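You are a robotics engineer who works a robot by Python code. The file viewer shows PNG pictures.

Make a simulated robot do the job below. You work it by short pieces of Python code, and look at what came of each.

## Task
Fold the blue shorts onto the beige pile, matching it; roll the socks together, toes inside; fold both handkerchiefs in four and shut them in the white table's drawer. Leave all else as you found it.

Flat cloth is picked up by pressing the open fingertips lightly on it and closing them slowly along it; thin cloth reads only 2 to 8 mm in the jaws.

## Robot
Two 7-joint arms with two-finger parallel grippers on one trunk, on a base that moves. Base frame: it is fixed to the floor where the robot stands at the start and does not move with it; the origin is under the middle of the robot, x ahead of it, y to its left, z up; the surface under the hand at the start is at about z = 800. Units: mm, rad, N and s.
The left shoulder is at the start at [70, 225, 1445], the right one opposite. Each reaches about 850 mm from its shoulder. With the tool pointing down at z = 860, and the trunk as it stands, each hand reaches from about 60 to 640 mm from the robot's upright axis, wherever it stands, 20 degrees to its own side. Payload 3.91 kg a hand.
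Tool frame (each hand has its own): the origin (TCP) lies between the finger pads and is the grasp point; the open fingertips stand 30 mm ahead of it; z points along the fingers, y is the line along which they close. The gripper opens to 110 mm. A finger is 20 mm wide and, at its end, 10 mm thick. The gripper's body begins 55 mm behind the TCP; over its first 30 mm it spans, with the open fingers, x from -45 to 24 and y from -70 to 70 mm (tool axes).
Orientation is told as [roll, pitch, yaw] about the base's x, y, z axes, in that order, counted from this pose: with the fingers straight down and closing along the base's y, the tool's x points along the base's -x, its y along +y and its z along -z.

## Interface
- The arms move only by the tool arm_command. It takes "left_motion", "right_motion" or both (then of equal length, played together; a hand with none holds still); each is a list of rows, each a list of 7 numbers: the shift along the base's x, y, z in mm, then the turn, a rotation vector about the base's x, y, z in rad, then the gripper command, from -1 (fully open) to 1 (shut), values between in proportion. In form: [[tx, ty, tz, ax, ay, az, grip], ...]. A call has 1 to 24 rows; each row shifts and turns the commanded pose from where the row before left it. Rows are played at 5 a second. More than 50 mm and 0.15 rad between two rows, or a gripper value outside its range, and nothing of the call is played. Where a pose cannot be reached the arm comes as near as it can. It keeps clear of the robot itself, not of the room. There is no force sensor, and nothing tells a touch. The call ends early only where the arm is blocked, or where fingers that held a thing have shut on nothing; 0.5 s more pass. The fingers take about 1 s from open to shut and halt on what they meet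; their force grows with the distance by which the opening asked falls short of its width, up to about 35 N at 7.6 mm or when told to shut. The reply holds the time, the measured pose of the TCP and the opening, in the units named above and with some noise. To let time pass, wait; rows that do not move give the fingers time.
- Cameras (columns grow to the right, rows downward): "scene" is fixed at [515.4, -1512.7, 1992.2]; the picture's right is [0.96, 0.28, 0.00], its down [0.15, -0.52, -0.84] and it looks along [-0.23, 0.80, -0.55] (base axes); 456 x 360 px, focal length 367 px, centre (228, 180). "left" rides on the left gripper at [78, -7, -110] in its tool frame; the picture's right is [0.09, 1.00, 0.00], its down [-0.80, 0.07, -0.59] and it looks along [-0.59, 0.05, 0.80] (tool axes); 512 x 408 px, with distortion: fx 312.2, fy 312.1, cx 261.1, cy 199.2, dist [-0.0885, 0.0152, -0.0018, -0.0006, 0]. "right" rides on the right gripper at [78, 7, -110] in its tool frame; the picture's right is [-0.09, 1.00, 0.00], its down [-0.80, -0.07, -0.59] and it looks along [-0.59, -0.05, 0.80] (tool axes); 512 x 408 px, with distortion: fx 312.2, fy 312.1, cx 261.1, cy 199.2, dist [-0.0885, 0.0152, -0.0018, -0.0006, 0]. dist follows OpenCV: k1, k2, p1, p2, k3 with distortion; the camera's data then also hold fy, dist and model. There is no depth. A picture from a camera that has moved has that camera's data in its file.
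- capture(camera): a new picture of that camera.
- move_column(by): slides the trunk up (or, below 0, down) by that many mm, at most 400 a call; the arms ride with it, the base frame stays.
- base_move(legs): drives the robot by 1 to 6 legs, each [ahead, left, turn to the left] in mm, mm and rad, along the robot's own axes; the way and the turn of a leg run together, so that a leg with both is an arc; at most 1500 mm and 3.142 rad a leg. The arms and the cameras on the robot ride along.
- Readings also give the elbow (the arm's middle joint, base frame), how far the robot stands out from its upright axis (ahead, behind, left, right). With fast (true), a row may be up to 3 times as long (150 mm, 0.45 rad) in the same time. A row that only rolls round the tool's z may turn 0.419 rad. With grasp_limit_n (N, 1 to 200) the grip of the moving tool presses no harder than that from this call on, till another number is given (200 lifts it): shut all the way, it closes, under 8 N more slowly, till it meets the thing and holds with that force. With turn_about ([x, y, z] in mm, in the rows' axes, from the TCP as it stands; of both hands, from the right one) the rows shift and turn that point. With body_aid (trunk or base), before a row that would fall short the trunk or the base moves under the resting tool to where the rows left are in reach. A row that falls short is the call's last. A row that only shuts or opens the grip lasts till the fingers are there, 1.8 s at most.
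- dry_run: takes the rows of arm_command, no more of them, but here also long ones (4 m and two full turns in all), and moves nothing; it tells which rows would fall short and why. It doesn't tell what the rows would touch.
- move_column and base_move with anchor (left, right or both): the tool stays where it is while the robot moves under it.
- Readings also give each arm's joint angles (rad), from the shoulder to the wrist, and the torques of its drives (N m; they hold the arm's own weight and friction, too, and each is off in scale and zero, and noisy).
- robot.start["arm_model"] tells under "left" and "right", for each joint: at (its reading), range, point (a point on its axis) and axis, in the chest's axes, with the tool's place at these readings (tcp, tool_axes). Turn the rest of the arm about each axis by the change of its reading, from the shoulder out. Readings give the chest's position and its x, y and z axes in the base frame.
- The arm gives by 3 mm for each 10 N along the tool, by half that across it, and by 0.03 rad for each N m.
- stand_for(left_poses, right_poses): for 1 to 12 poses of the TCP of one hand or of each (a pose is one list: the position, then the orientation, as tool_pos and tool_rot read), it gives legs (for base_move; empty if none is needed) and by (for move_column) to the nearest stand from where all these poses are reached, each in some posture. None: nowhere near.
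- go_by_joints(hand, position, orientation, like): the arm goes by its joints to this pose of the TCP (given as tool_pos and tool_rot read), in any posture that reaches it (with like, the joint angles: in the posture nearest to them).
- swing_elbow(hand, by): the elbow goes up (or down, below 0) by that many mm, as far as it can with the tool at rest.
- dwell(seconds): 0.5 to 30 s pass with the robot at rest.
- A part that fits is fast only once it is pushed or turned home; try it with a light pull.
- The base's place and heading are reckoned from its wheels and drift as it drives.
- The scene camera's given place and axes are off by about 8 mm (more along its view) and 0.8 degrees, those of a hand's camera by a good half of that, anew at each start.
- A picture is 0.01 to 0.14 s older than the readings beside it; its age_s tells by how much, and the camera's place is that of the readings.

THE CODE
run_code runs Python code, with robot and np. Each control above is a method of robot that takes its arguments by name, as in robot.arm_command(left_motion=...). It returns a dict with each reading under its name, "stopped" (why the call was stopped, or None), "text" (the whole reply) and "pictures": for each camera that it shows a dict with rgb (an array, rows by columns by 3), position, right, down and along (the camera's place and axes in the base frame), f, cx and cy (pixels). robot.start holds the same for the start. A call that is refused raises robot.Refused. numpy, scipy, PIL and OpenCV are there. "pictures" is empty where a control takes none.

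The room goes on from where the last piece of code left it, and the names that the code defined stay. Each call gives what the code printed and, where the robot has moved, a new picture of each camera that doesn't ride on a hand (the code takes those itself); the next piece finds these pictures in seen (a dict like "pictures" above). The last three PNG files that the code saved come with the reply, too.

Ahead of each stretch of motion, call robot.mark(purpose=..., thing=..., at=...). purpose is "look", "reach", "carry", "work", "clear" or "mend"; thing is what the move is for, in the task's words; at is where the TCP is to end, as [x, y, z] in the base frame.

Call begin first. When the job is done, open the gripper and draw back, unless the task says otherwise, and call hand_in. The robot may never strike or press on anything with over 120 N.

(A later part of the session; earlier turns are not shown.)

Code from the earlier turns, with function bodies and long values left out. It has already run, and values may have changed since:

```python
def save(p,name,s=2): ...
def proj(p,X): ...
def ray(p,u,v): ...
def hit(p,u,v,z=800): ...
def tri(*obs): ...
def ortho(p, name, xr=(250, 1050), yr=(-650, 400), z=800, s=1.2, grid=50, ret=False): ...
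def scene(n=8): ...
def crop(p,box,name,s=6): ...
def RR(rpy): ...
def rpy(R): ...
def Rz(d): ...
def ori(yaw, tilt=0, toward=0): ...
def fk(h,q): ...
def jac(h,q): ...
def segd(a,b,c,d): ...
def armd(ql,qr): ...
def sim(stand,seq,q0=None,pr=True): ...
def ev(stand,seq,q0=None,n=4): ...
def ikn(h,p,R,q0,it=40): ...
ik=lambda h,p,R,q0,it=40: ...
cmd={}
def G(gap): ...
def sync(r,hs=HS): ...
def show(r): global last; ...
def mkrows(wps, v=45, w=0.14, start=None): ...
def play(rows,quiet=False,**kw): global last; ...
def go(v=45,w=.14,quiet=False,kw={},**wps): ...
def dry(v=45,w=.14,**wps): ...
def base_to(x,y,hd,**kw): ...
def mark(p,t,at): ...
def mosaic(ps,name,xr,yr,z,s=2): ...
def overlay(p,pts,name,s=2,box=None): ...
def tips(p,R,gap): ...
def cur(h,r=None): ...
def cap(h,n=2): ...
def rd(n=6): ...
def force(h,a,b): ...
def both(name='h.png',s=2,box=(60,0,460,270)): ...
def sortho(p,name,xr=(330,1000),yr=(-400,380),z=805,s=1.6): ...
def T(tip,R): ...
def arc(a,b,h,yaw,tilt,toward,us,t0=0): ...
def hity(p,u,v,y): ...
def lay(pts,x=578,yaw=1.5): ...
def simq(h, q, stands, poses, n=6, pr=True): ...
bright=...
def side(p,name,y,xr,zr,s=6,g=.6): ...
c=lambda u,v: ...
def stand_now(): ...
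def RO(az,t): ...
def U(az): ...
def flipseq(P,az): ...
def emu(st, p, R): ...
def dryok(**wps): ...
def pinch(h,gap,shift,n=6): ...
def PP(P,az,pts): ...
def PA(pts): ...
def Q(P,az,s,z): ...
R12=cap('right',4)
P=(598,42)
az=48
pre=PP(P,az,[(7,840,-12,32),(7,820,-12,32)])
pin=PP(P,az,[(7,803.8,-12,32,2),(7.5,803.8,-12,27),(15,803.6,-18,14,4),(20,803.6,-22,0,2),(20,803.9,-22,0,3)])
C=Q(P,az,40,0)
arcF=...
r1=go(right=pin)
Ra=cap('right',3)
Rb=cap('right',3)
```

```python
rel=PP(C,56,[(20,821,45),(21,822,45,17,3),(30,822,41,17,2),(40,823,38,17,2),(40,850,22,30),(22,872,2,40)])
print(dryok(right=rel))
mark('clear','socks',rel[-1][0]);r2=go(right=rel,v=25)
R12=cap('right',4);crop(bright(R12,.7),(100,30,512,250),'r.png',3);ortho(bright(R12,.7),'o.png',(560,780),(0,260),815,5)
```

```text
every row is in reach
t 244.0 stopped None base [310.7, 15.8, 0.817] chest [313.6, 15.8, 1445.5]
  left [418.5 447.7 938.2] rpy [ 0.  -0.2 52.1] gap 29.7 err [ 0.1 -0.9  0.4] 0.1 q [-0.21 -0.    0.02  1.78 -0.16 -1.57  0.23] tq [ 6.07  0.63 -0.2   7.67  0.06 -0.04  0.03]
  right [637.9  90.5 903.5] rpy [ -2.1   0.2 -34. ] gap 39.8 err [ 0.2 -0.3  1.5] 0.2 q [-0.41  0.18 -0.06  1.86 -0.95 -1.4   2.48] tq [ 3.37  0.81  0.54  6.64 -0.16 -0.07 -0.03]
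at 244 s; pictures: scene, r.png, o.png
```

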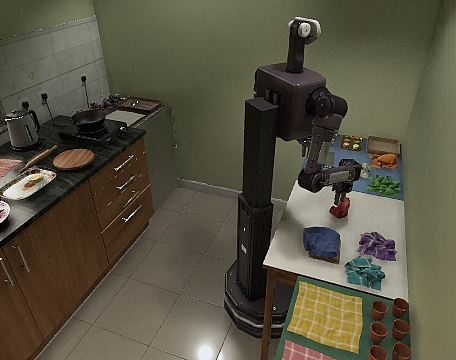

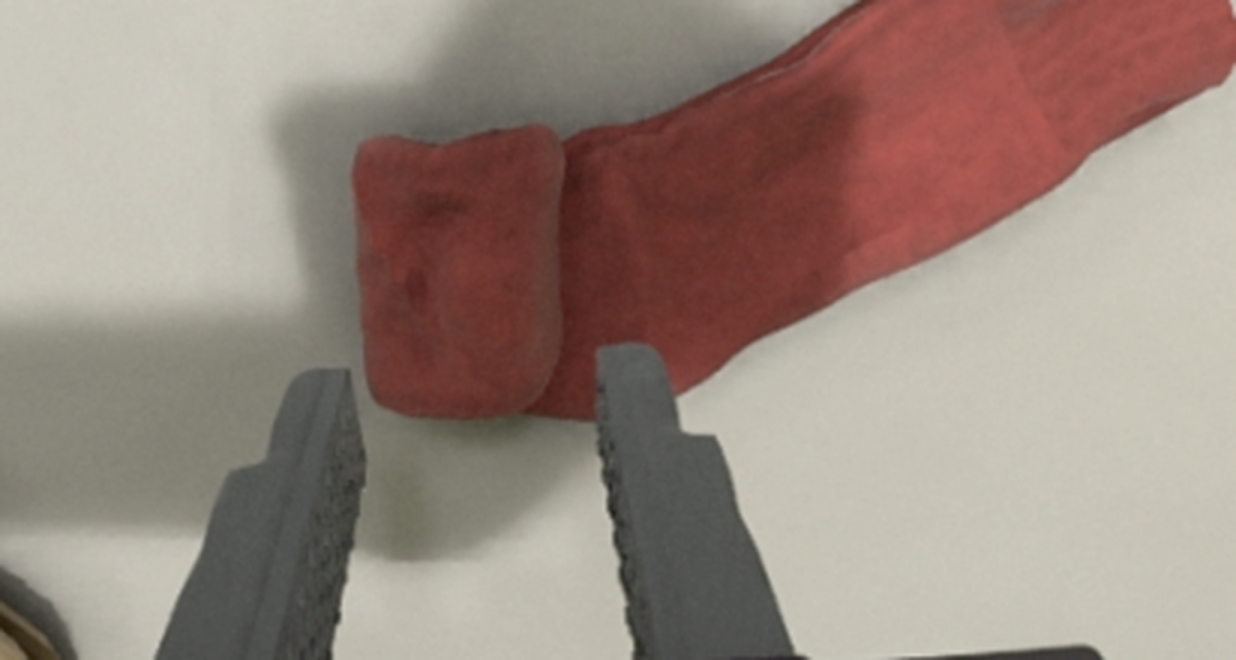

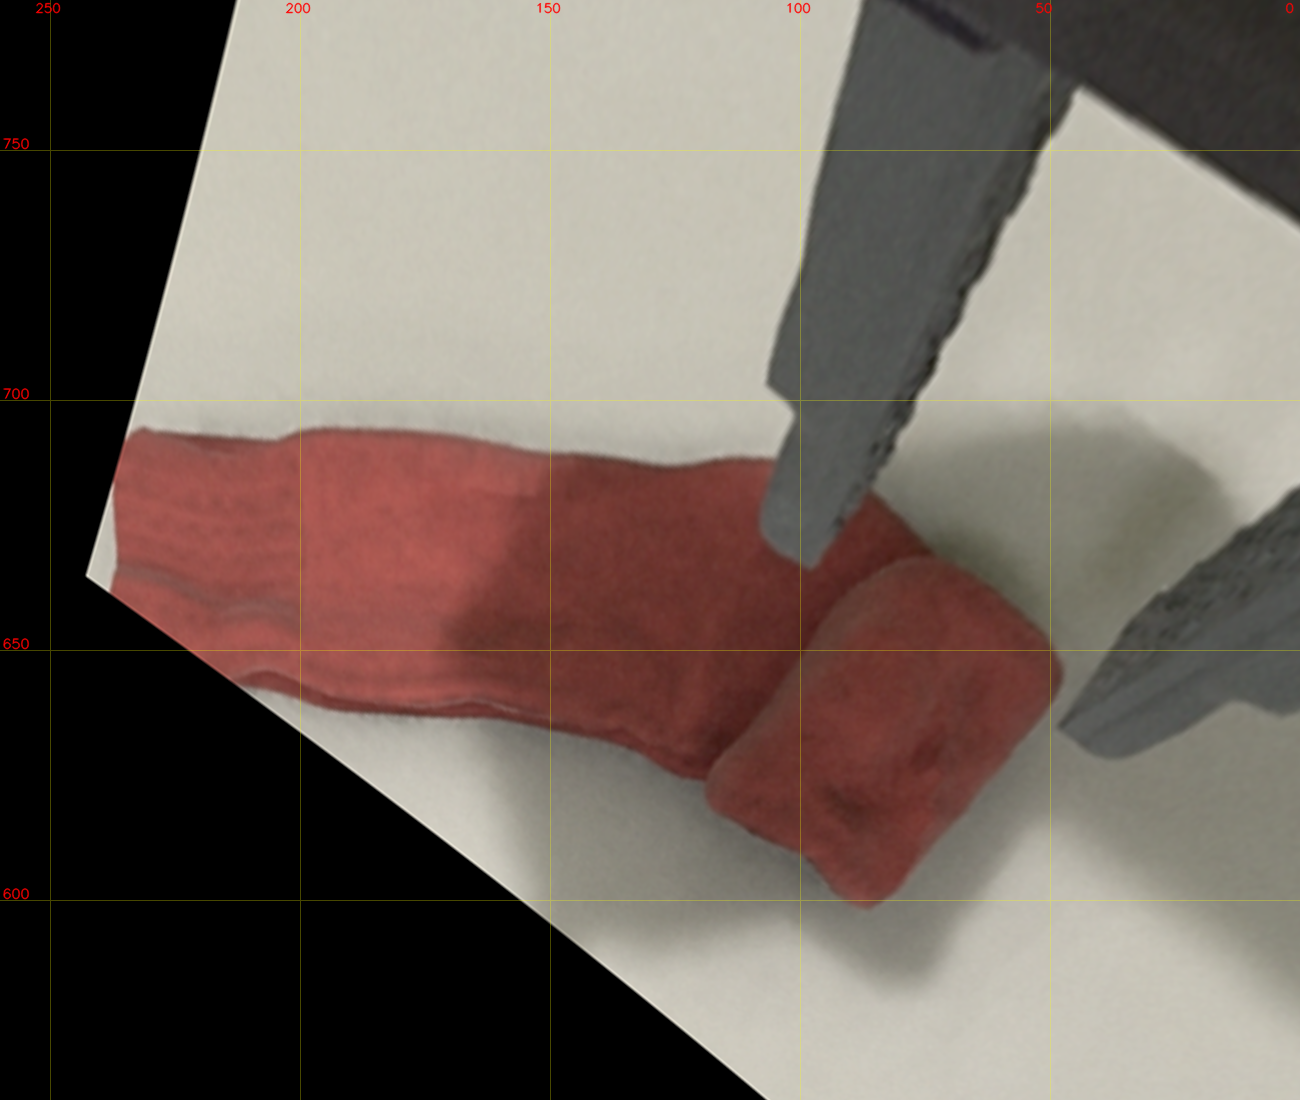

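```python
P=(621.5,65.5);az=52
pre=PP(P,az,[(9,845,-10,38),(9,824,-12,38)])
pin=PP(P,az,[(9,804.6,-12,38,2),(9.5,804.6,-12,33),(18,804.4,-18,17,4),(23,804.4,-22,0,2),(23,804.7,-22,0,3)])
C=np.array([651,109.])
arcF=PA([(Q(P,az,27,823),53,-12),(Q(P,az,37,837),58,4),(Q(C,66,0,841),66,20),(Q(C,78,13,836),74,35),(Q(C,80,23,826),80,45)])
print(dryok(right=pre+pin+arcF))
mark('reach','socks',pin[0][0]);r0=go(right=pre)
mark('work','socks',arcF[-1][0]);r1=go(right=pin)
Ra=cap('right',3);crop(bright(Ra,.7),(100,30,512,300),'a.png',2)
if r1['right_finger_gap']>6:
    r2=go(right=arcF,v=22)
    Rb=cap('right',3);crop(bright(Rb,.7),(100,30,512,300),'b.png',3)
    ortho(bright(Rb,.7),'o.png',(560,780),(0,260),815,4)
```

```text
every row is in reach
t 245.2 stopped None base [310.7, 15.9, 0.817] chest [313.5, 17.0, 1445.8]
  left [418.2 448.5 937.9] rpy [ 0.  -0.2 52.1] gap 29.7 err [-0.2 -0.1  0.1] 0.1 q [-0.21 -0.    0.02  1.78 -0.16 -1.57  0.23] tq [ 5.19 -0.21  0.16  8.15 -0.03 -0.04 -0.01]
  right [623.1  67.4 854.2] rpy [ 11.9   0.  -37.9] gap 37.0 err [-0.1 -0.3  0.9] 0.1 q [-0.45  0.67 -0.58  1.85 -0.15 -0.93  2.46] tq [ 0.6   4.29  1.94  6.84  0.29  0.13 -0.03]
t 248.0 stopped None base [310.7, 15.8, 0.817] chest [312.9, 16.4, 1445.6]
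  left [418.1 448.3 938. ] rpy [ 0.  -0.2 52.1] gap 29.7 err [-0.3 -0.3  0.2] 0.1 q [-0.21 -0.    0.02  1.78 -0.16 -1.57  0.23] tq [ 5.   -0.17 -0.11  8.13  0.   -0.04  0.  ]
  right [627.8  73.7 834.5] rpy [ 21.9  -0.1 -37.8] gap 8.8 err [-0.9 -1.1  2. ] 0.2 q [-0.42  0.7  -0.75  1.77  0.2  -0.73  2.31] tq [ 0.93  4.23  1.42  4.98  0.41  0.21 -0.01]
t 251.2 stopped None base [310.7, 15.9, 0.817] chest [313.7, 18.5, 1445.8]
  left [417.4 448.4 937.9] rpy [ 0.  -0.2 52.1] gap 29.7 err [-1.  -0.2  0.1] 0.1 q [-0.22 -0.    0.02  1.79 -0.16 -1.57  0.23] tq [ 5.45 -0.07  0.04  7.72 -0.04 -0.1  -0.01]
  right [658.3 153.  848. ] rpy [-44.9  -0.2 -10.1] gap 5.9 err [-0.4  0.5  0.8] 0.2 q [ 0.37 -0.07 -0.2   0.64 -0.94 -1.89  2.22] tq [12.39 -1.81 -0.12  5.35 -0.43 -0.58 -0.08]
at 252 s; pictures: scene, a.png, b.png, o.png
```

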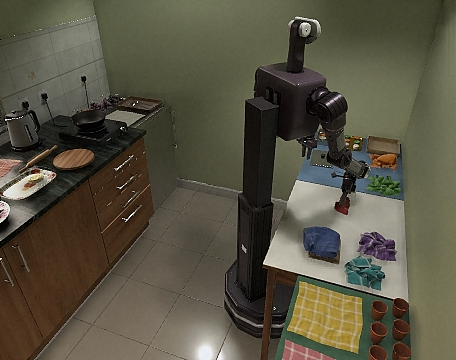

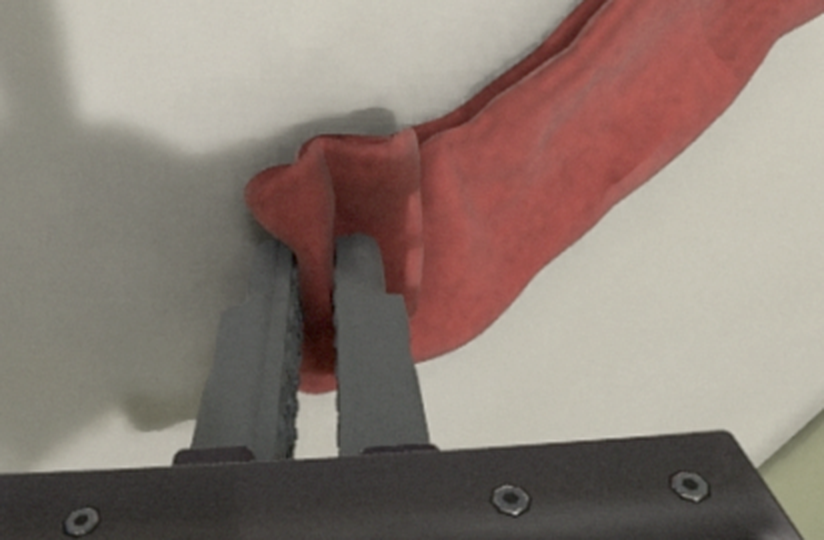

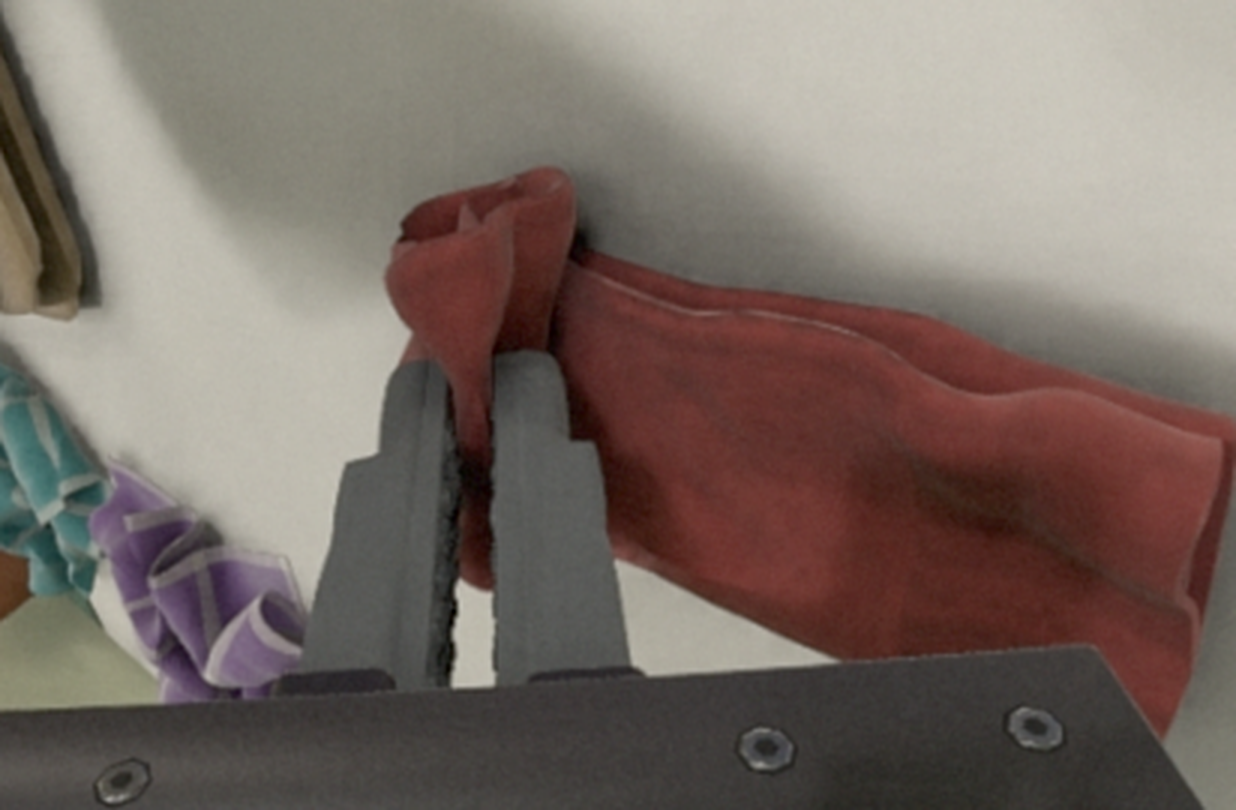

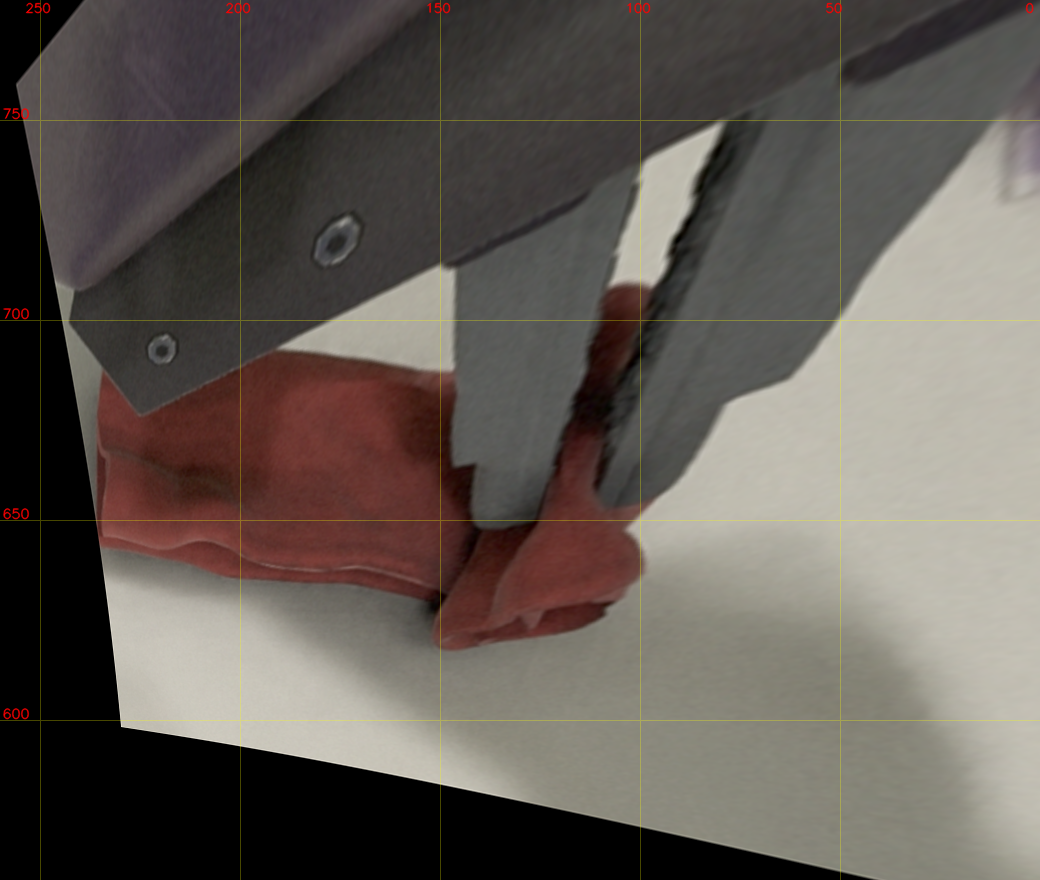

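```python
Rb=cap('right',8);crop(bright(Rb,.55),(200,60,340,200),'b.png',8)
Lb=cap('left',4);crop(bright(Lb,.7),(0,0,512,408),'l.png',2)
print(Rb['position'],Rb['along'],Rb['right'],Rb['down'])
for nm,(u,v) in dict(loop=(100+555/3,30+172/3),back=(100+405/3,30+225/3),nose=(100+390/3,30+275/3),toe=(100+465/3,30+205/3),edge=(100+585/3,30+250/3)).items():
    print(nm,[np.round(hit(Rb,u,v,z),0) for z in (805,815,825,835)])
```

```text
[593.49 247.56 917.76] [ 0.48 -0.7  -0.53] [ 0.21  0.68 -0.7 ] [0.85 0.22 0.47]
loop [array([621., 139., 805.]), array([618., 149., 815.]), array([616., 158., 825.]), array([614., 168., 835.])]
back [array([630.,  97., 805.]), array([627., 110., 815.]), array([623., 123., 825.]), array([620., 137., 835.])]
nose [array([641.,  87., 805.]), array([636., 102., 815.]), array([632., 116., 825.]), array([628., 130., 835.])]
toe [array([626., 116., 805.]), array([623., 127., 815.]), array([620., 139., 825.]), array([617., 151., 835.])]
edge [array([634., 143., 805.]), array([630., 152., 815.]), array([627., 161., 825.]), array([623., 171., 835.])]
at 252 s; pictures: b.png, l.png
```

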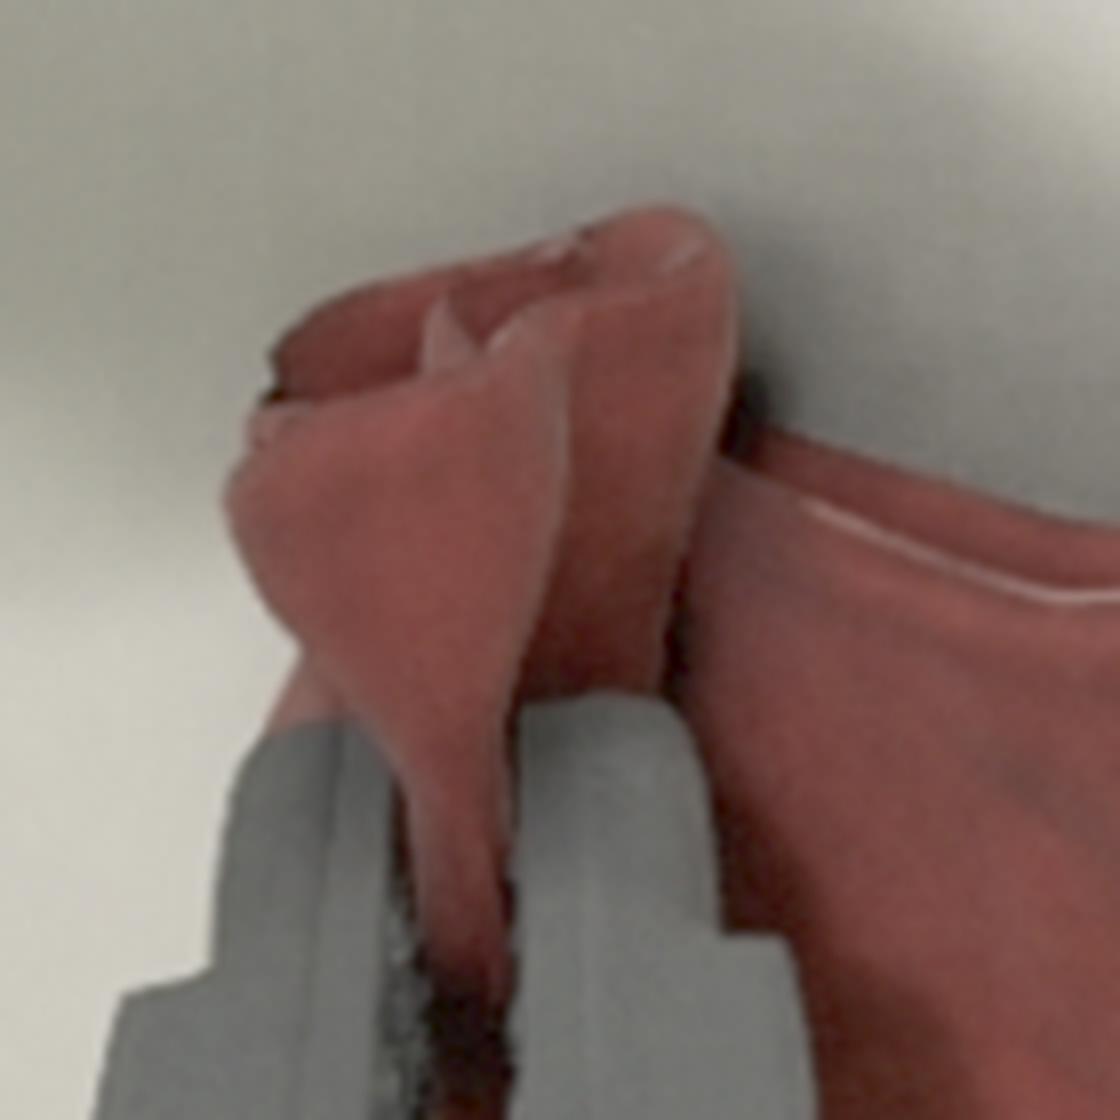

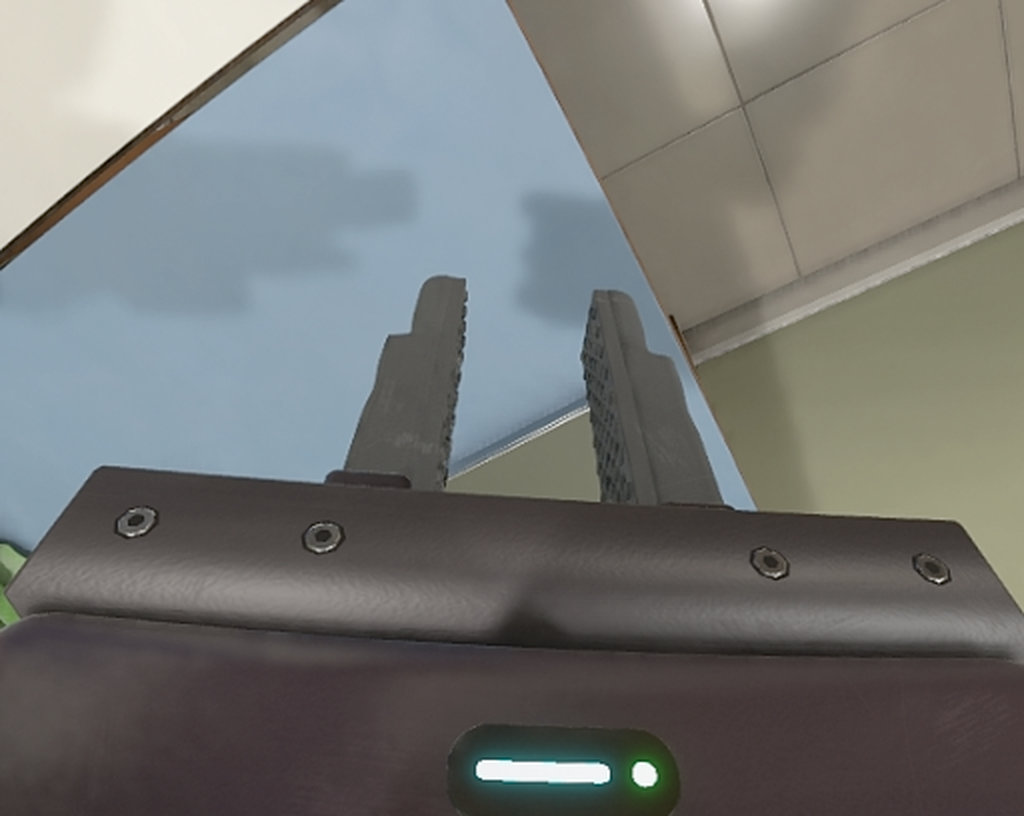

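```python
back=PA([((650,112,829),68,25),((642,95,825),56,2),((638,87,818),52,-6)])
mark('mend','socks',back[-1][0]);r2=go(right=back,v=22)
Rb=cap('right',4);crop(bright(Rb,.6),(150,40,400,220),'b.png',5)
ortho(bright(Rb,.7),'o.png',(560,780),(0,260),812,4)
```

```text
t 254.2 stopped None base [310.7, 15.9, 0.817] chest [313.8, 16.4, 1445.3]
  left [418.4 448.  938.1] rpy [ 0.  -0.2 52.1] gap 29.7 err [ 0.  -0.6  0.3] 0.1 q [-0.21 -0.    0.02  1.78 -0.16 -1.57  0.23] tq [ 5.63  0.33 -0.05  7.98 -0.01 -0.08  0.  ]
  right [636.2  83.3 848.9] rpy [  6.1   0.2 -37.7] gap 5.9 err [ 0.1 -1.2  1.1] 0.4 q [-0.36  0.57 -0.47  1.77 -0.46 -1.03  2.57] tq [2.54 2.97 2.46 6.55 0.06 0.19 0.01]
at 254 s; pictures: scene, b.png, o.png
```

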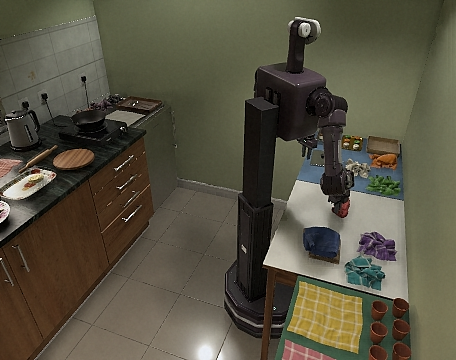

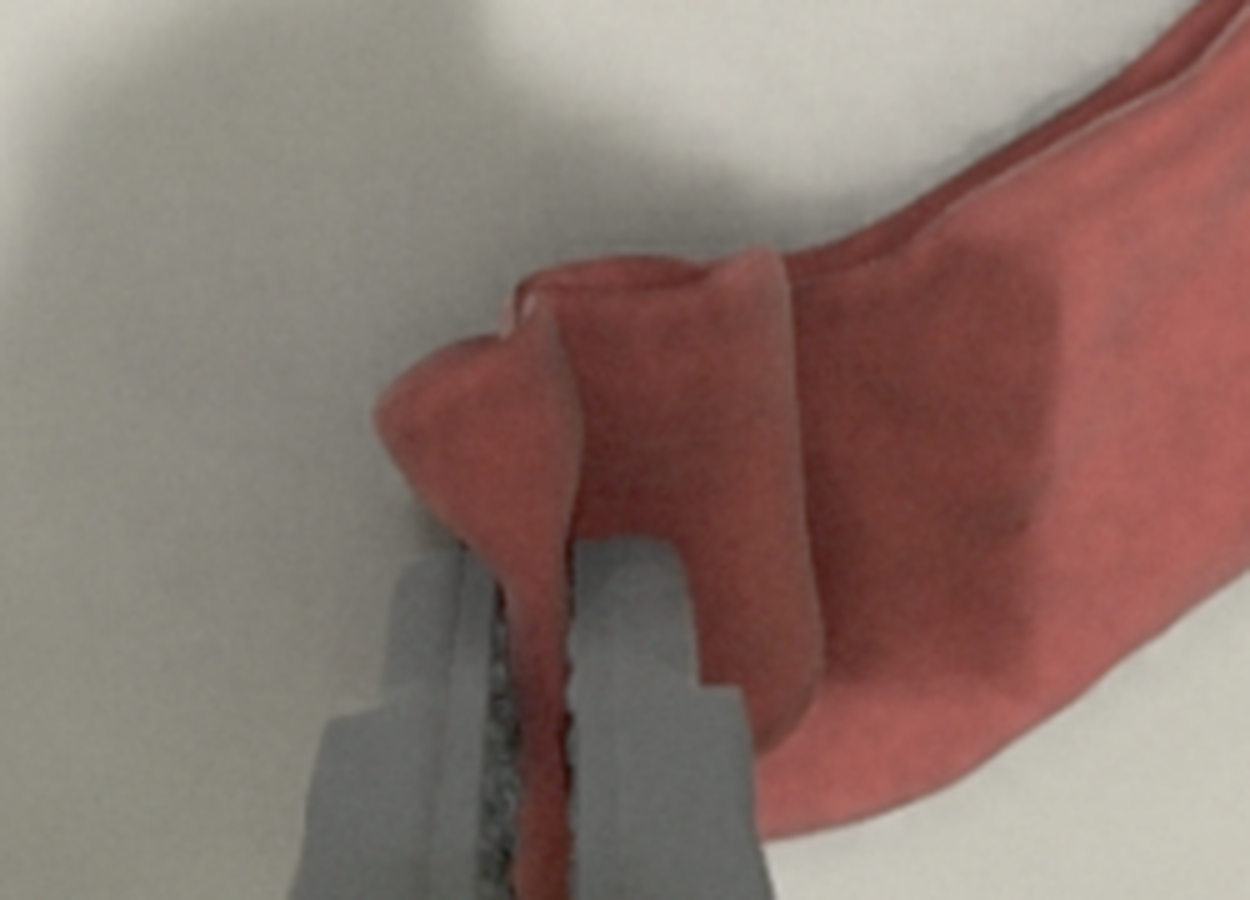

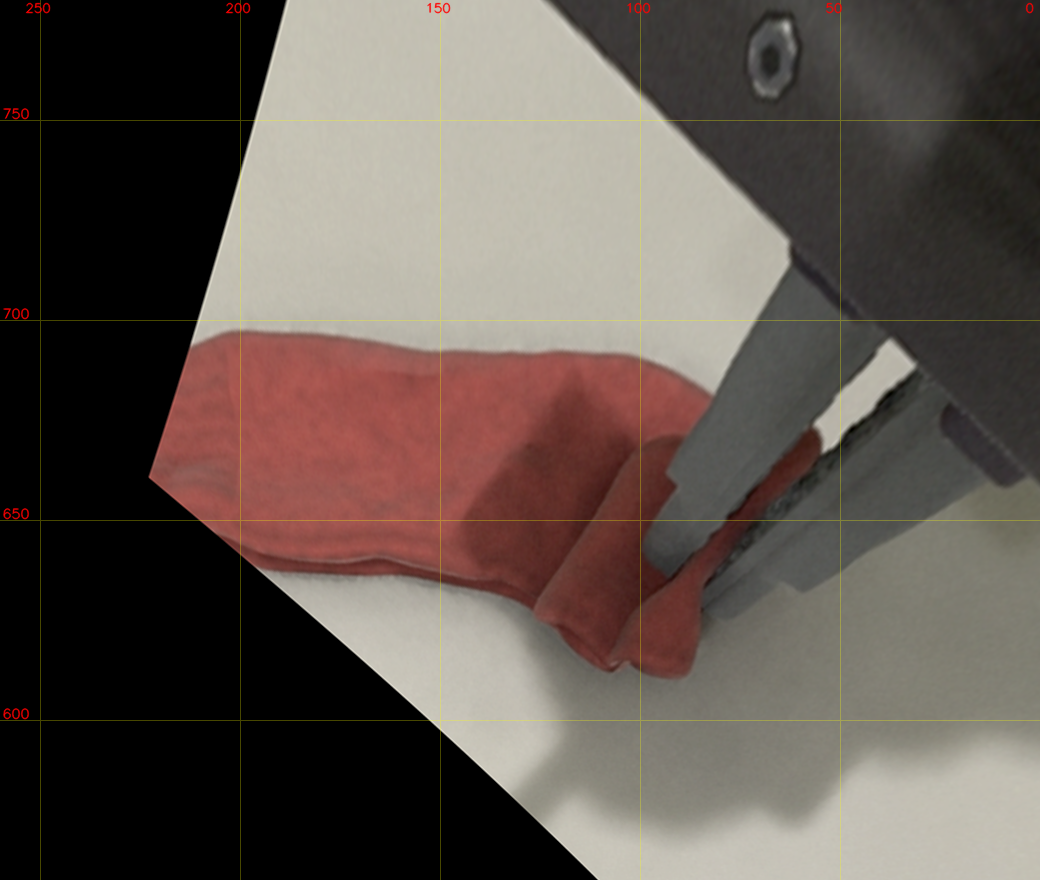

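```python
C=np.array([648.5,109.])
fw=PA([(Q(C,58,-19,822),54,10),(Q(C,58,-10,826),56,24),(Q(C,60,1,827),60,36),(Q(C,68,13,825),66,45)])
print(dryok(right=fw))
mark('work','socks',fw[-1][0]);r2=go(right=fw,v=15)
Rb=cap('right',4);crop(bright(Rb,.6),(150,40,400,220),'b.png',5)
ortho(bright(Rb,.7),'o.png',(560,780),(0,260),812,4)
```

```text
every row is in reach
t 256.8 stopped None base [310.7, 15.9, 0.817] chest [313.9, 18.5, 1445.8]
  left [417.6 448.4 937.9] rpy [ 0.  -0.2 52.1] gap 29.7 err [-0.8 -0.2  0.1] 0.1 q [-0.22 -0.    0.02  1.79 -0.16 -1.57  0.23] tq [ 5.18 -0.43  0.19  7.96 -0.02 -0.07 -0.02]
  right [662.  139.8 846.8] rpy [-45.   -0.1 -24.2] gap 5.9 err [ 0.  -0.6  0.6] 0.2 q [ 0.3  -0.07 -0.02  0.73 -0.82 -1.92  2.19] tq [11.69 -2.24 -0.36  5.5  -0.43 -0.59  0.01]
at 257 s; pictures: scene, b.png, o.png
```

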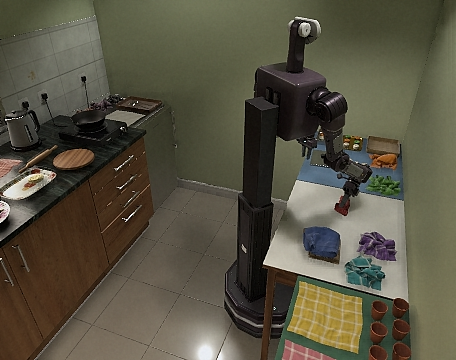

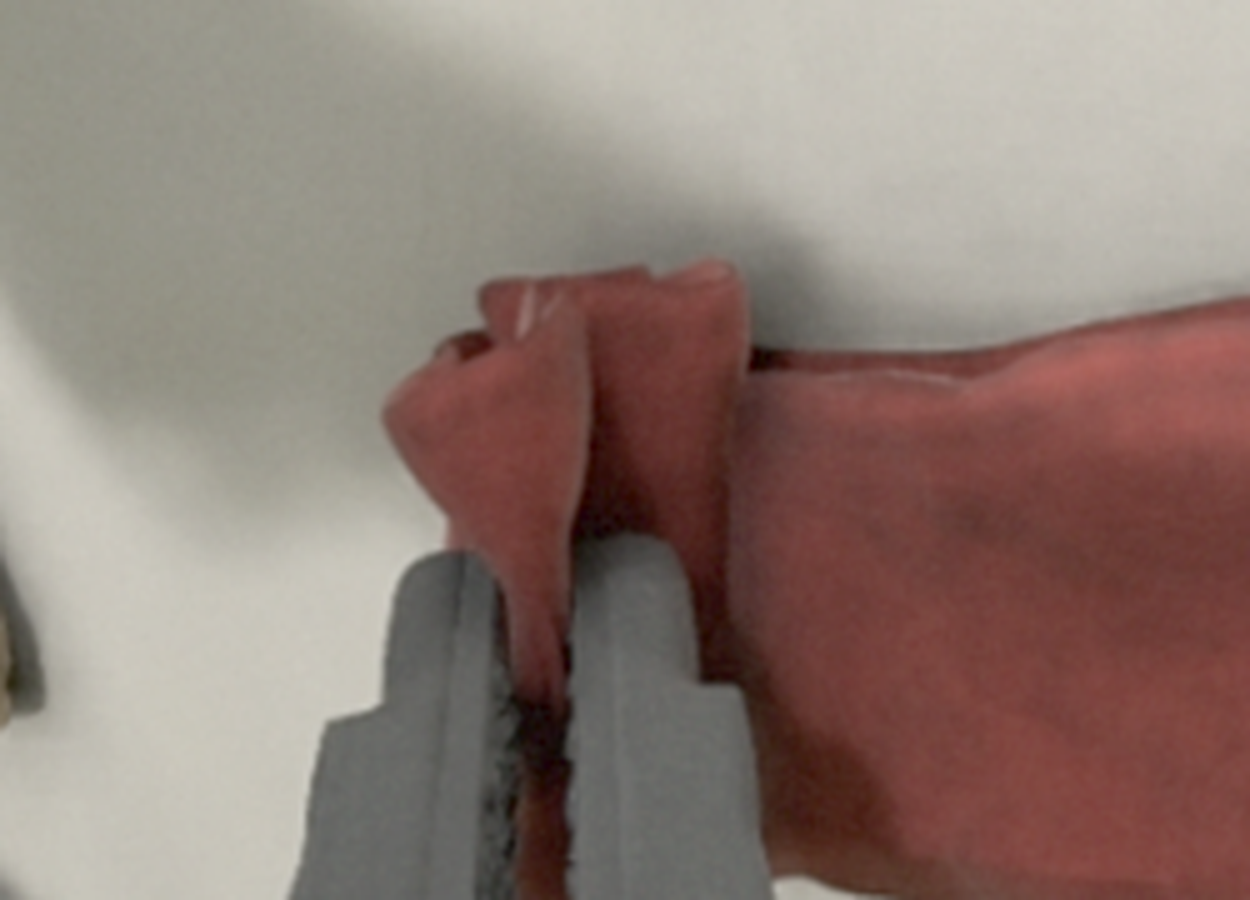

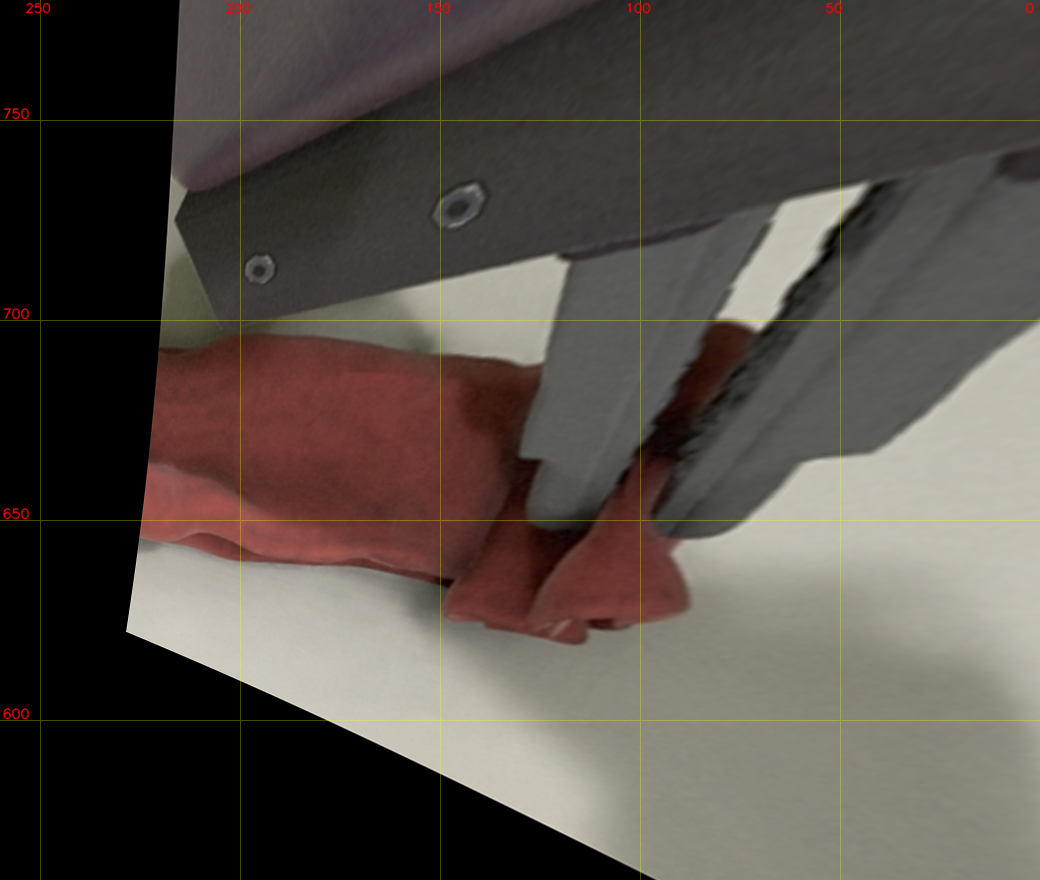

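```python
P=(621.5,65.5);az=52
back=PA([(Q(C,60,0,826),60,30),(Q(C,58,-14,823),55,8),(Q(P,az,26,817),52,-10),(Q(P,az,18,811),52,-24)])
rel=PP(P,az,[(8,809,-24,28,4),(4,822,-18,32,2),(16,868,0,32)])
print(dryok(right=back+rel))
mark('mend','socks',rel[-1][0]);r2=go(right=back+rel,v=25)
R12=cap('right',4);crop(bright(R12,.7),(100,30,512,250),'r.png',3);ortho(bright(R12,.7),'o.png',(560,780),(0,260),815,5)
```

```text
every row is in reach
t 261.5 stopped None base [310.6, 15.9, 0.817] chest [312.1, 18.1, 1444.9]
  left [417.1 449.1 937.3] rpy [ 0.  -0.1 52.1] gap 29.7 err [-1.3  0.5 -0.5] 0.0 q [-0.21 -0.    0.02  1.78 -0.16 -1.57  0.23] tq [ 5.94 -0.63  0.13  8.28 -0.1  -0.13 -0.05]
  right [631.3  78.  898.3] rpy [  0.    0.1 -38.3] gap 31.9 err [-0.1 -0.1  0.3] 0.3 q [-0.46  0.31 -0.14  1.9  -0.86 -1.29  2.59] tq [ 2.35  1.86  1.24  6.81 -0.1  -0.06 -0.05]
at 261 s; pictures: scene, r.png, o.png
```

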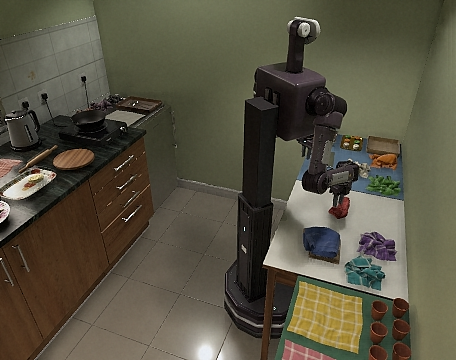

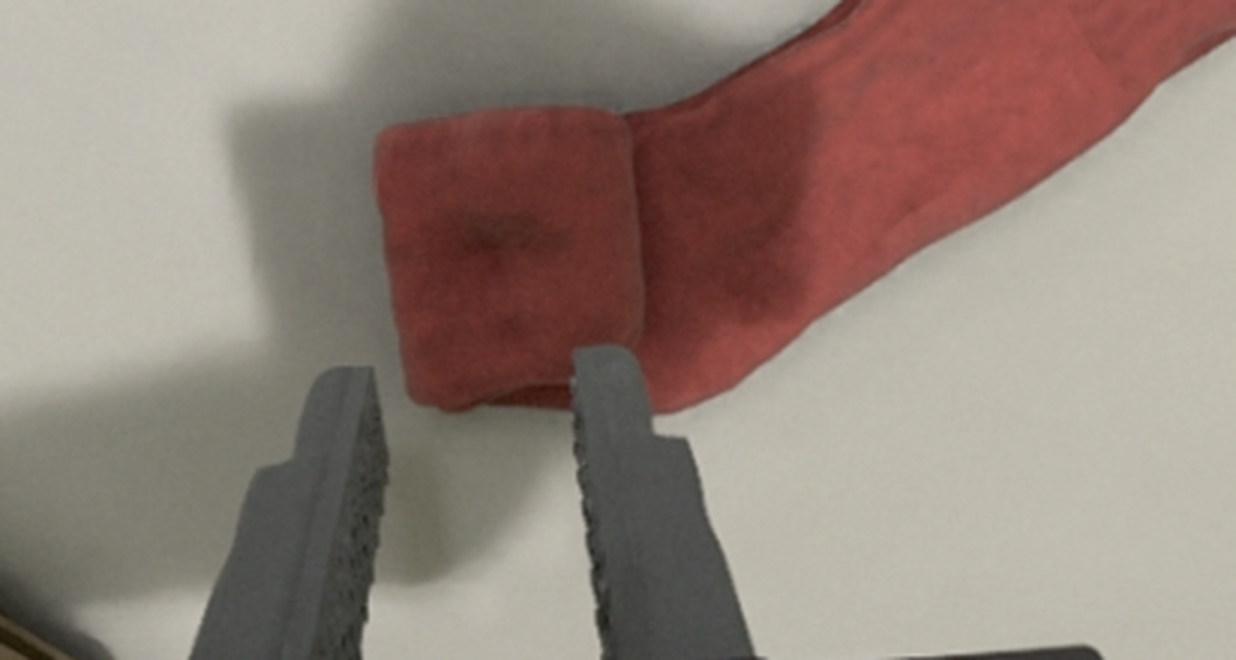

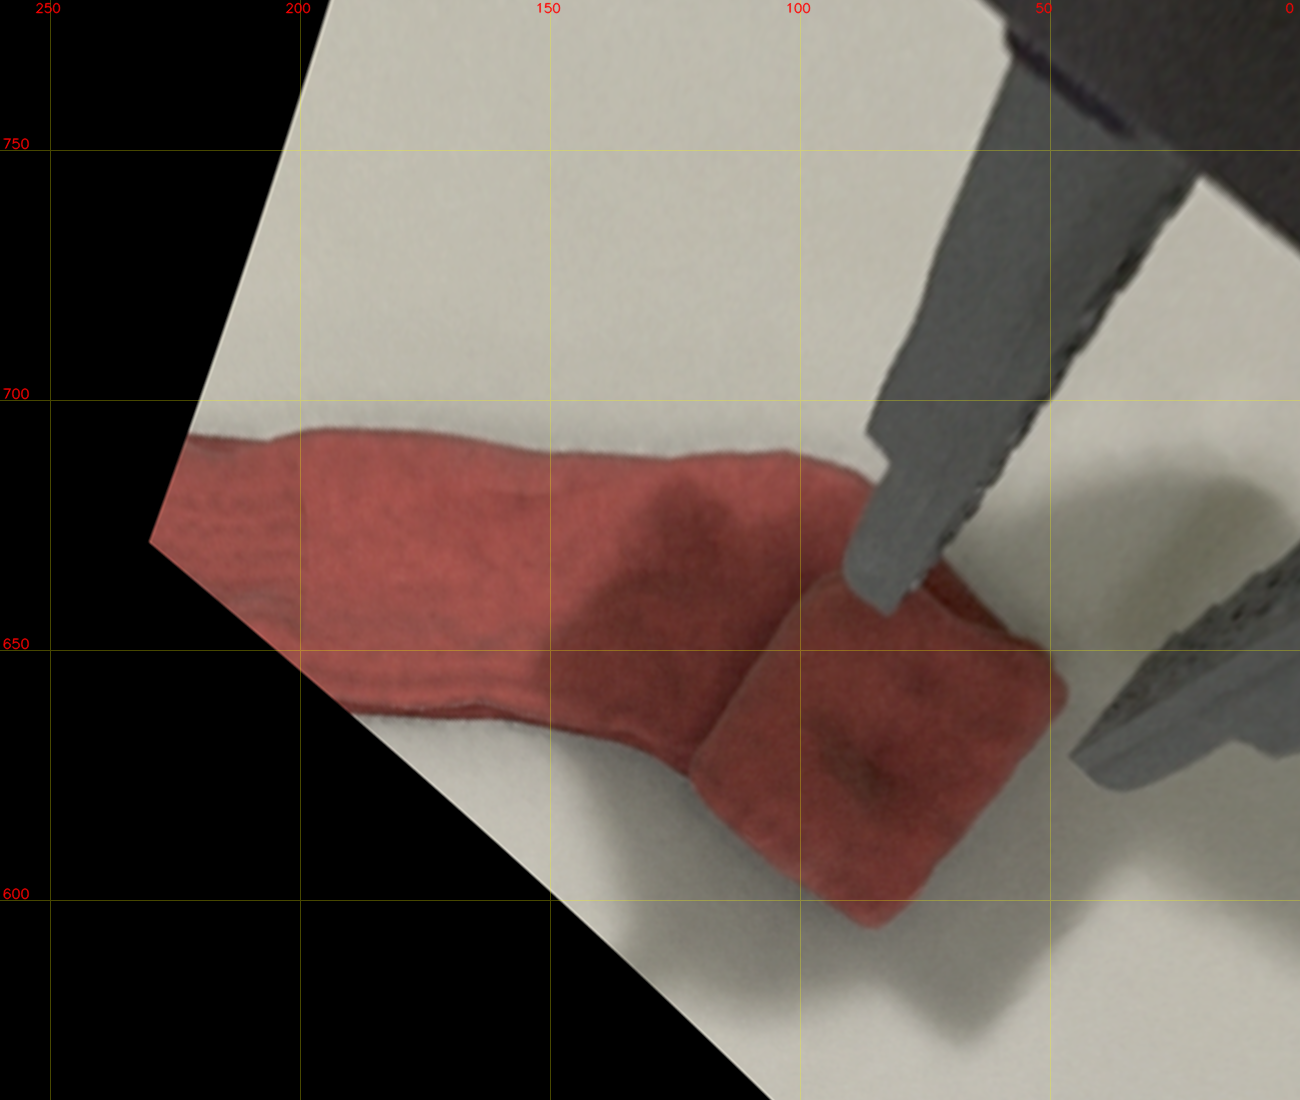

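```python
E=(669,238);az=84
pre=PP(E,az,[(-70,875,5,30),(-8,850,12,30)])
pin=PP(E,az,[(-8,815,12,30),(-8,803.2,12,30,2),(-8.5,803.2,12,25),(-15,803,18,12,4),(-19,803,22,0,2),(-19,803.3,22,0,3)])
C=np.array([653,116.])
def WP(th,r,lat=-26): return np.array([C[0],C[1],803])+U(-22)*lat+U(68)*r*np.cos(np.radians(th))+[0,0,r*np.sin(np.radians(th))]
wrap=PA([(WP(20,100),83,17),(WP(45,99),80,8),(WP(70,98),74,-2),(WP(95,97),67,-13),(WP(120,95),60,-25),(WP(145,90),55,-37),((606,51,826),52,-45),((600,43,817),52,-45)])
print(dryok(right=pre+pin+wrap))
mark('reach','socks',pin[1][0]);r0=go(right=pre)
R12=cap('right',4);crop(bright(R12,.7),(0,30,512,280),'r.png',2);ortho(bright(R12,.7),'o.png',(600,740),(100,280),805,6)
```

```text
every row is in reach
t 263.4 stopped None base [310.7, 15.9, 0.817] chest [313.5, 17.8, 1445.6]
  left [417.1 447.7 938.2] rpy [ 0.  -0.2 52.1] gap 29.7 err [-1.3 -0.9  0.4] 0.1 q [-0.22 -0.    0.02  1.79 -0.16 -1.57  0.23] tq [ 6.04 -0.44 -0.05  7.63 -0.04 -0.07 -0.01]
  right [667.6 235.7 880.2] rpy [-11.9   0.2  -6.2] gap 31.9 err [-1.2 -0.5  0.9] 0.3 q [ 0.2   0.03 -0.29  1.19 -1.03 -1.56  2.23] tq [11.67 -1.74  0.25  6.71 -0.12 -0.05 -0.02]
at 263 s; pictures: scene, r.png, o.png
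```

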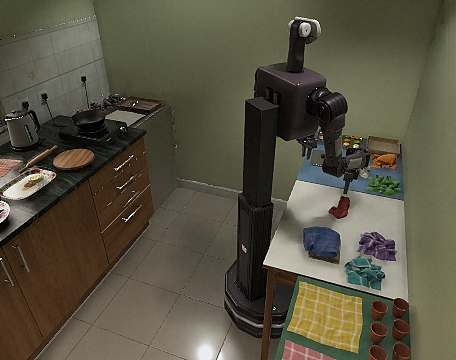

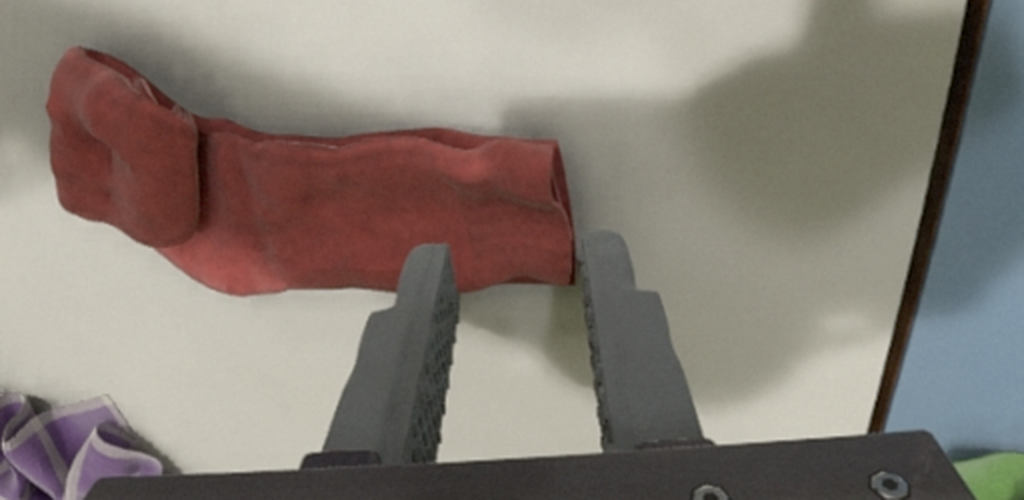

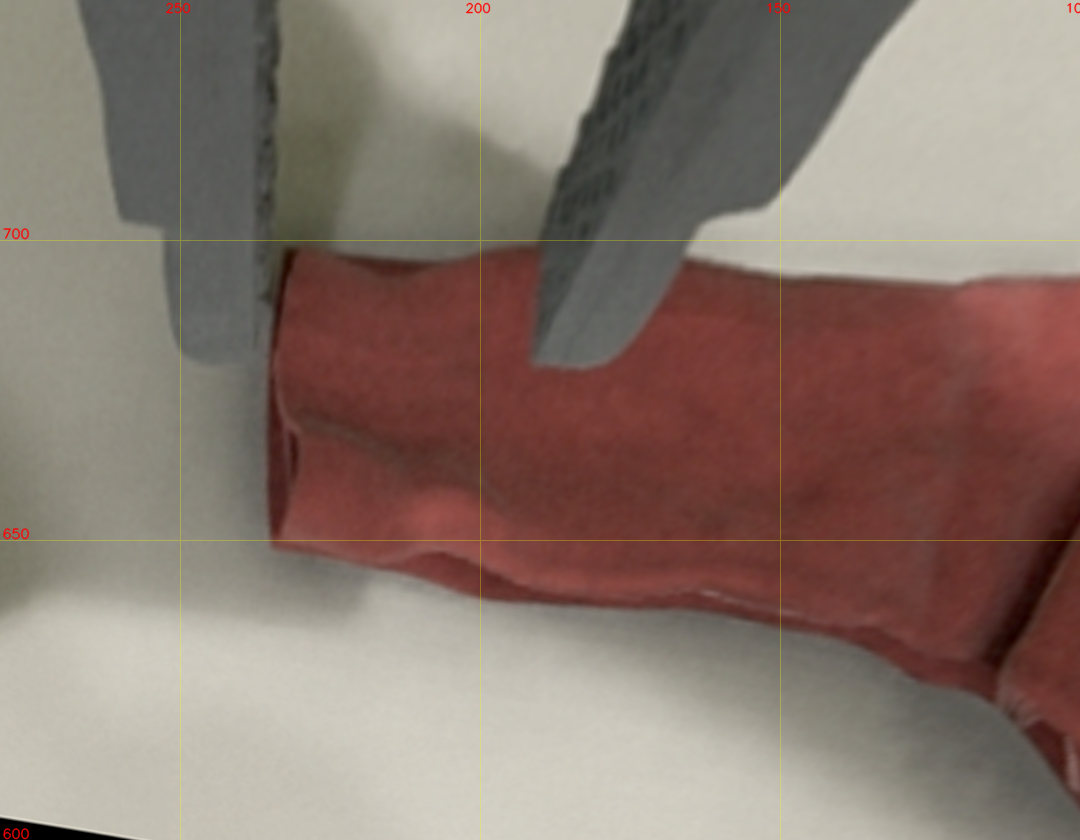

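```python
E=(671,236.5);az=84
pin=PP(E,az,[(-9,818,12,32),(-9,803.2,12,32,2),(-9.5,803.2,12,27),(-17,803,18,12,4),(-21,803,22,0,2),(-21,803.3,22,0,3)])
def WP(th,r,lat=-23): return np.array([C[0],C[1],803])+U(-22)*lat+U(68)*r*np.cos(np.radians(th))+[0,0,r*np.sin(np.radians(th))]
wrap=PA([(WP(20,97),83,17),(WP(45,96),80,8),(WP(70,95),74,-2),(WP(95,94),67,-13),(WP(120,92),60,-25),(WP(145,87),55,-37),((610,52,830),52,-45)])
mark('work','socks',wrap[-1][0]);r1=go(right=pin)
Ra=cap('right',3);crop(bright(Ra,.7),(100,30,512,300),'a.png',2)
if r1['right_finger_gap']>3:
    r2=go(right=wrap[:3],v=30)
    Rb=cap('right',3);crop(bright(Rb,.7),(50,30,462,300),'b.png',3)
```

```text
t 266.8 stopped None base [310.7, 15.8, 0.817] chest [313.7, 19.2, 1445.6]
  left [417.6 449.  937.6] rpy [ 0.  -0.1 52.1] gap 29.7 err [-0.8  0.4 -0.2] 0.0 q [-0.22 -0.    0.02  1.79 -0.16 -1.57  0.23] tq [ 5.65 -0.38 -0.11  7.79 -0.02 -0.07 -0.02]
  right [669.3 228.6 831.8] rpy [-22.   0.  -6.] gap 3.1 err [-0.7  1.8  0.7] 0.0 q [ 0.37  0.01 -0.44  0.81 -0.85 -1.49  2.14] tq [10.37 -1.36  0.69  4.66 -0.39 -0.63  0.01]
t 269.0 stopped None base [310.7, 15.9, 0.817] chest [313.5, 17.2, 1445.6]
  left [417.9 448.3 938. ] rpy [ 0.  -0.2 52.1] gap 29.7 err [-0.5 -0.3  0.2] 0.1 q [-0.21 -0.    0.02  1.78 -0.16 -1.57  0.23] tq [ 5.94 -0.03 -0.04  7.72  0.   -0.04  0.01]
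  right [642.9 153.1 922.9] rpy [  1.9   0.1 -16. ] gap 3.1 err [-0.7 -0.6  0.6] 0.2 q [-0.23  0.17 -0.16  1.79 -1.11 -1.42  2.4 ] tq [ 5.37 -0.12  0.42  7.15 -0.01  0.04  0.05]
at 269 s; pictures: scene, a.png, b.png
```

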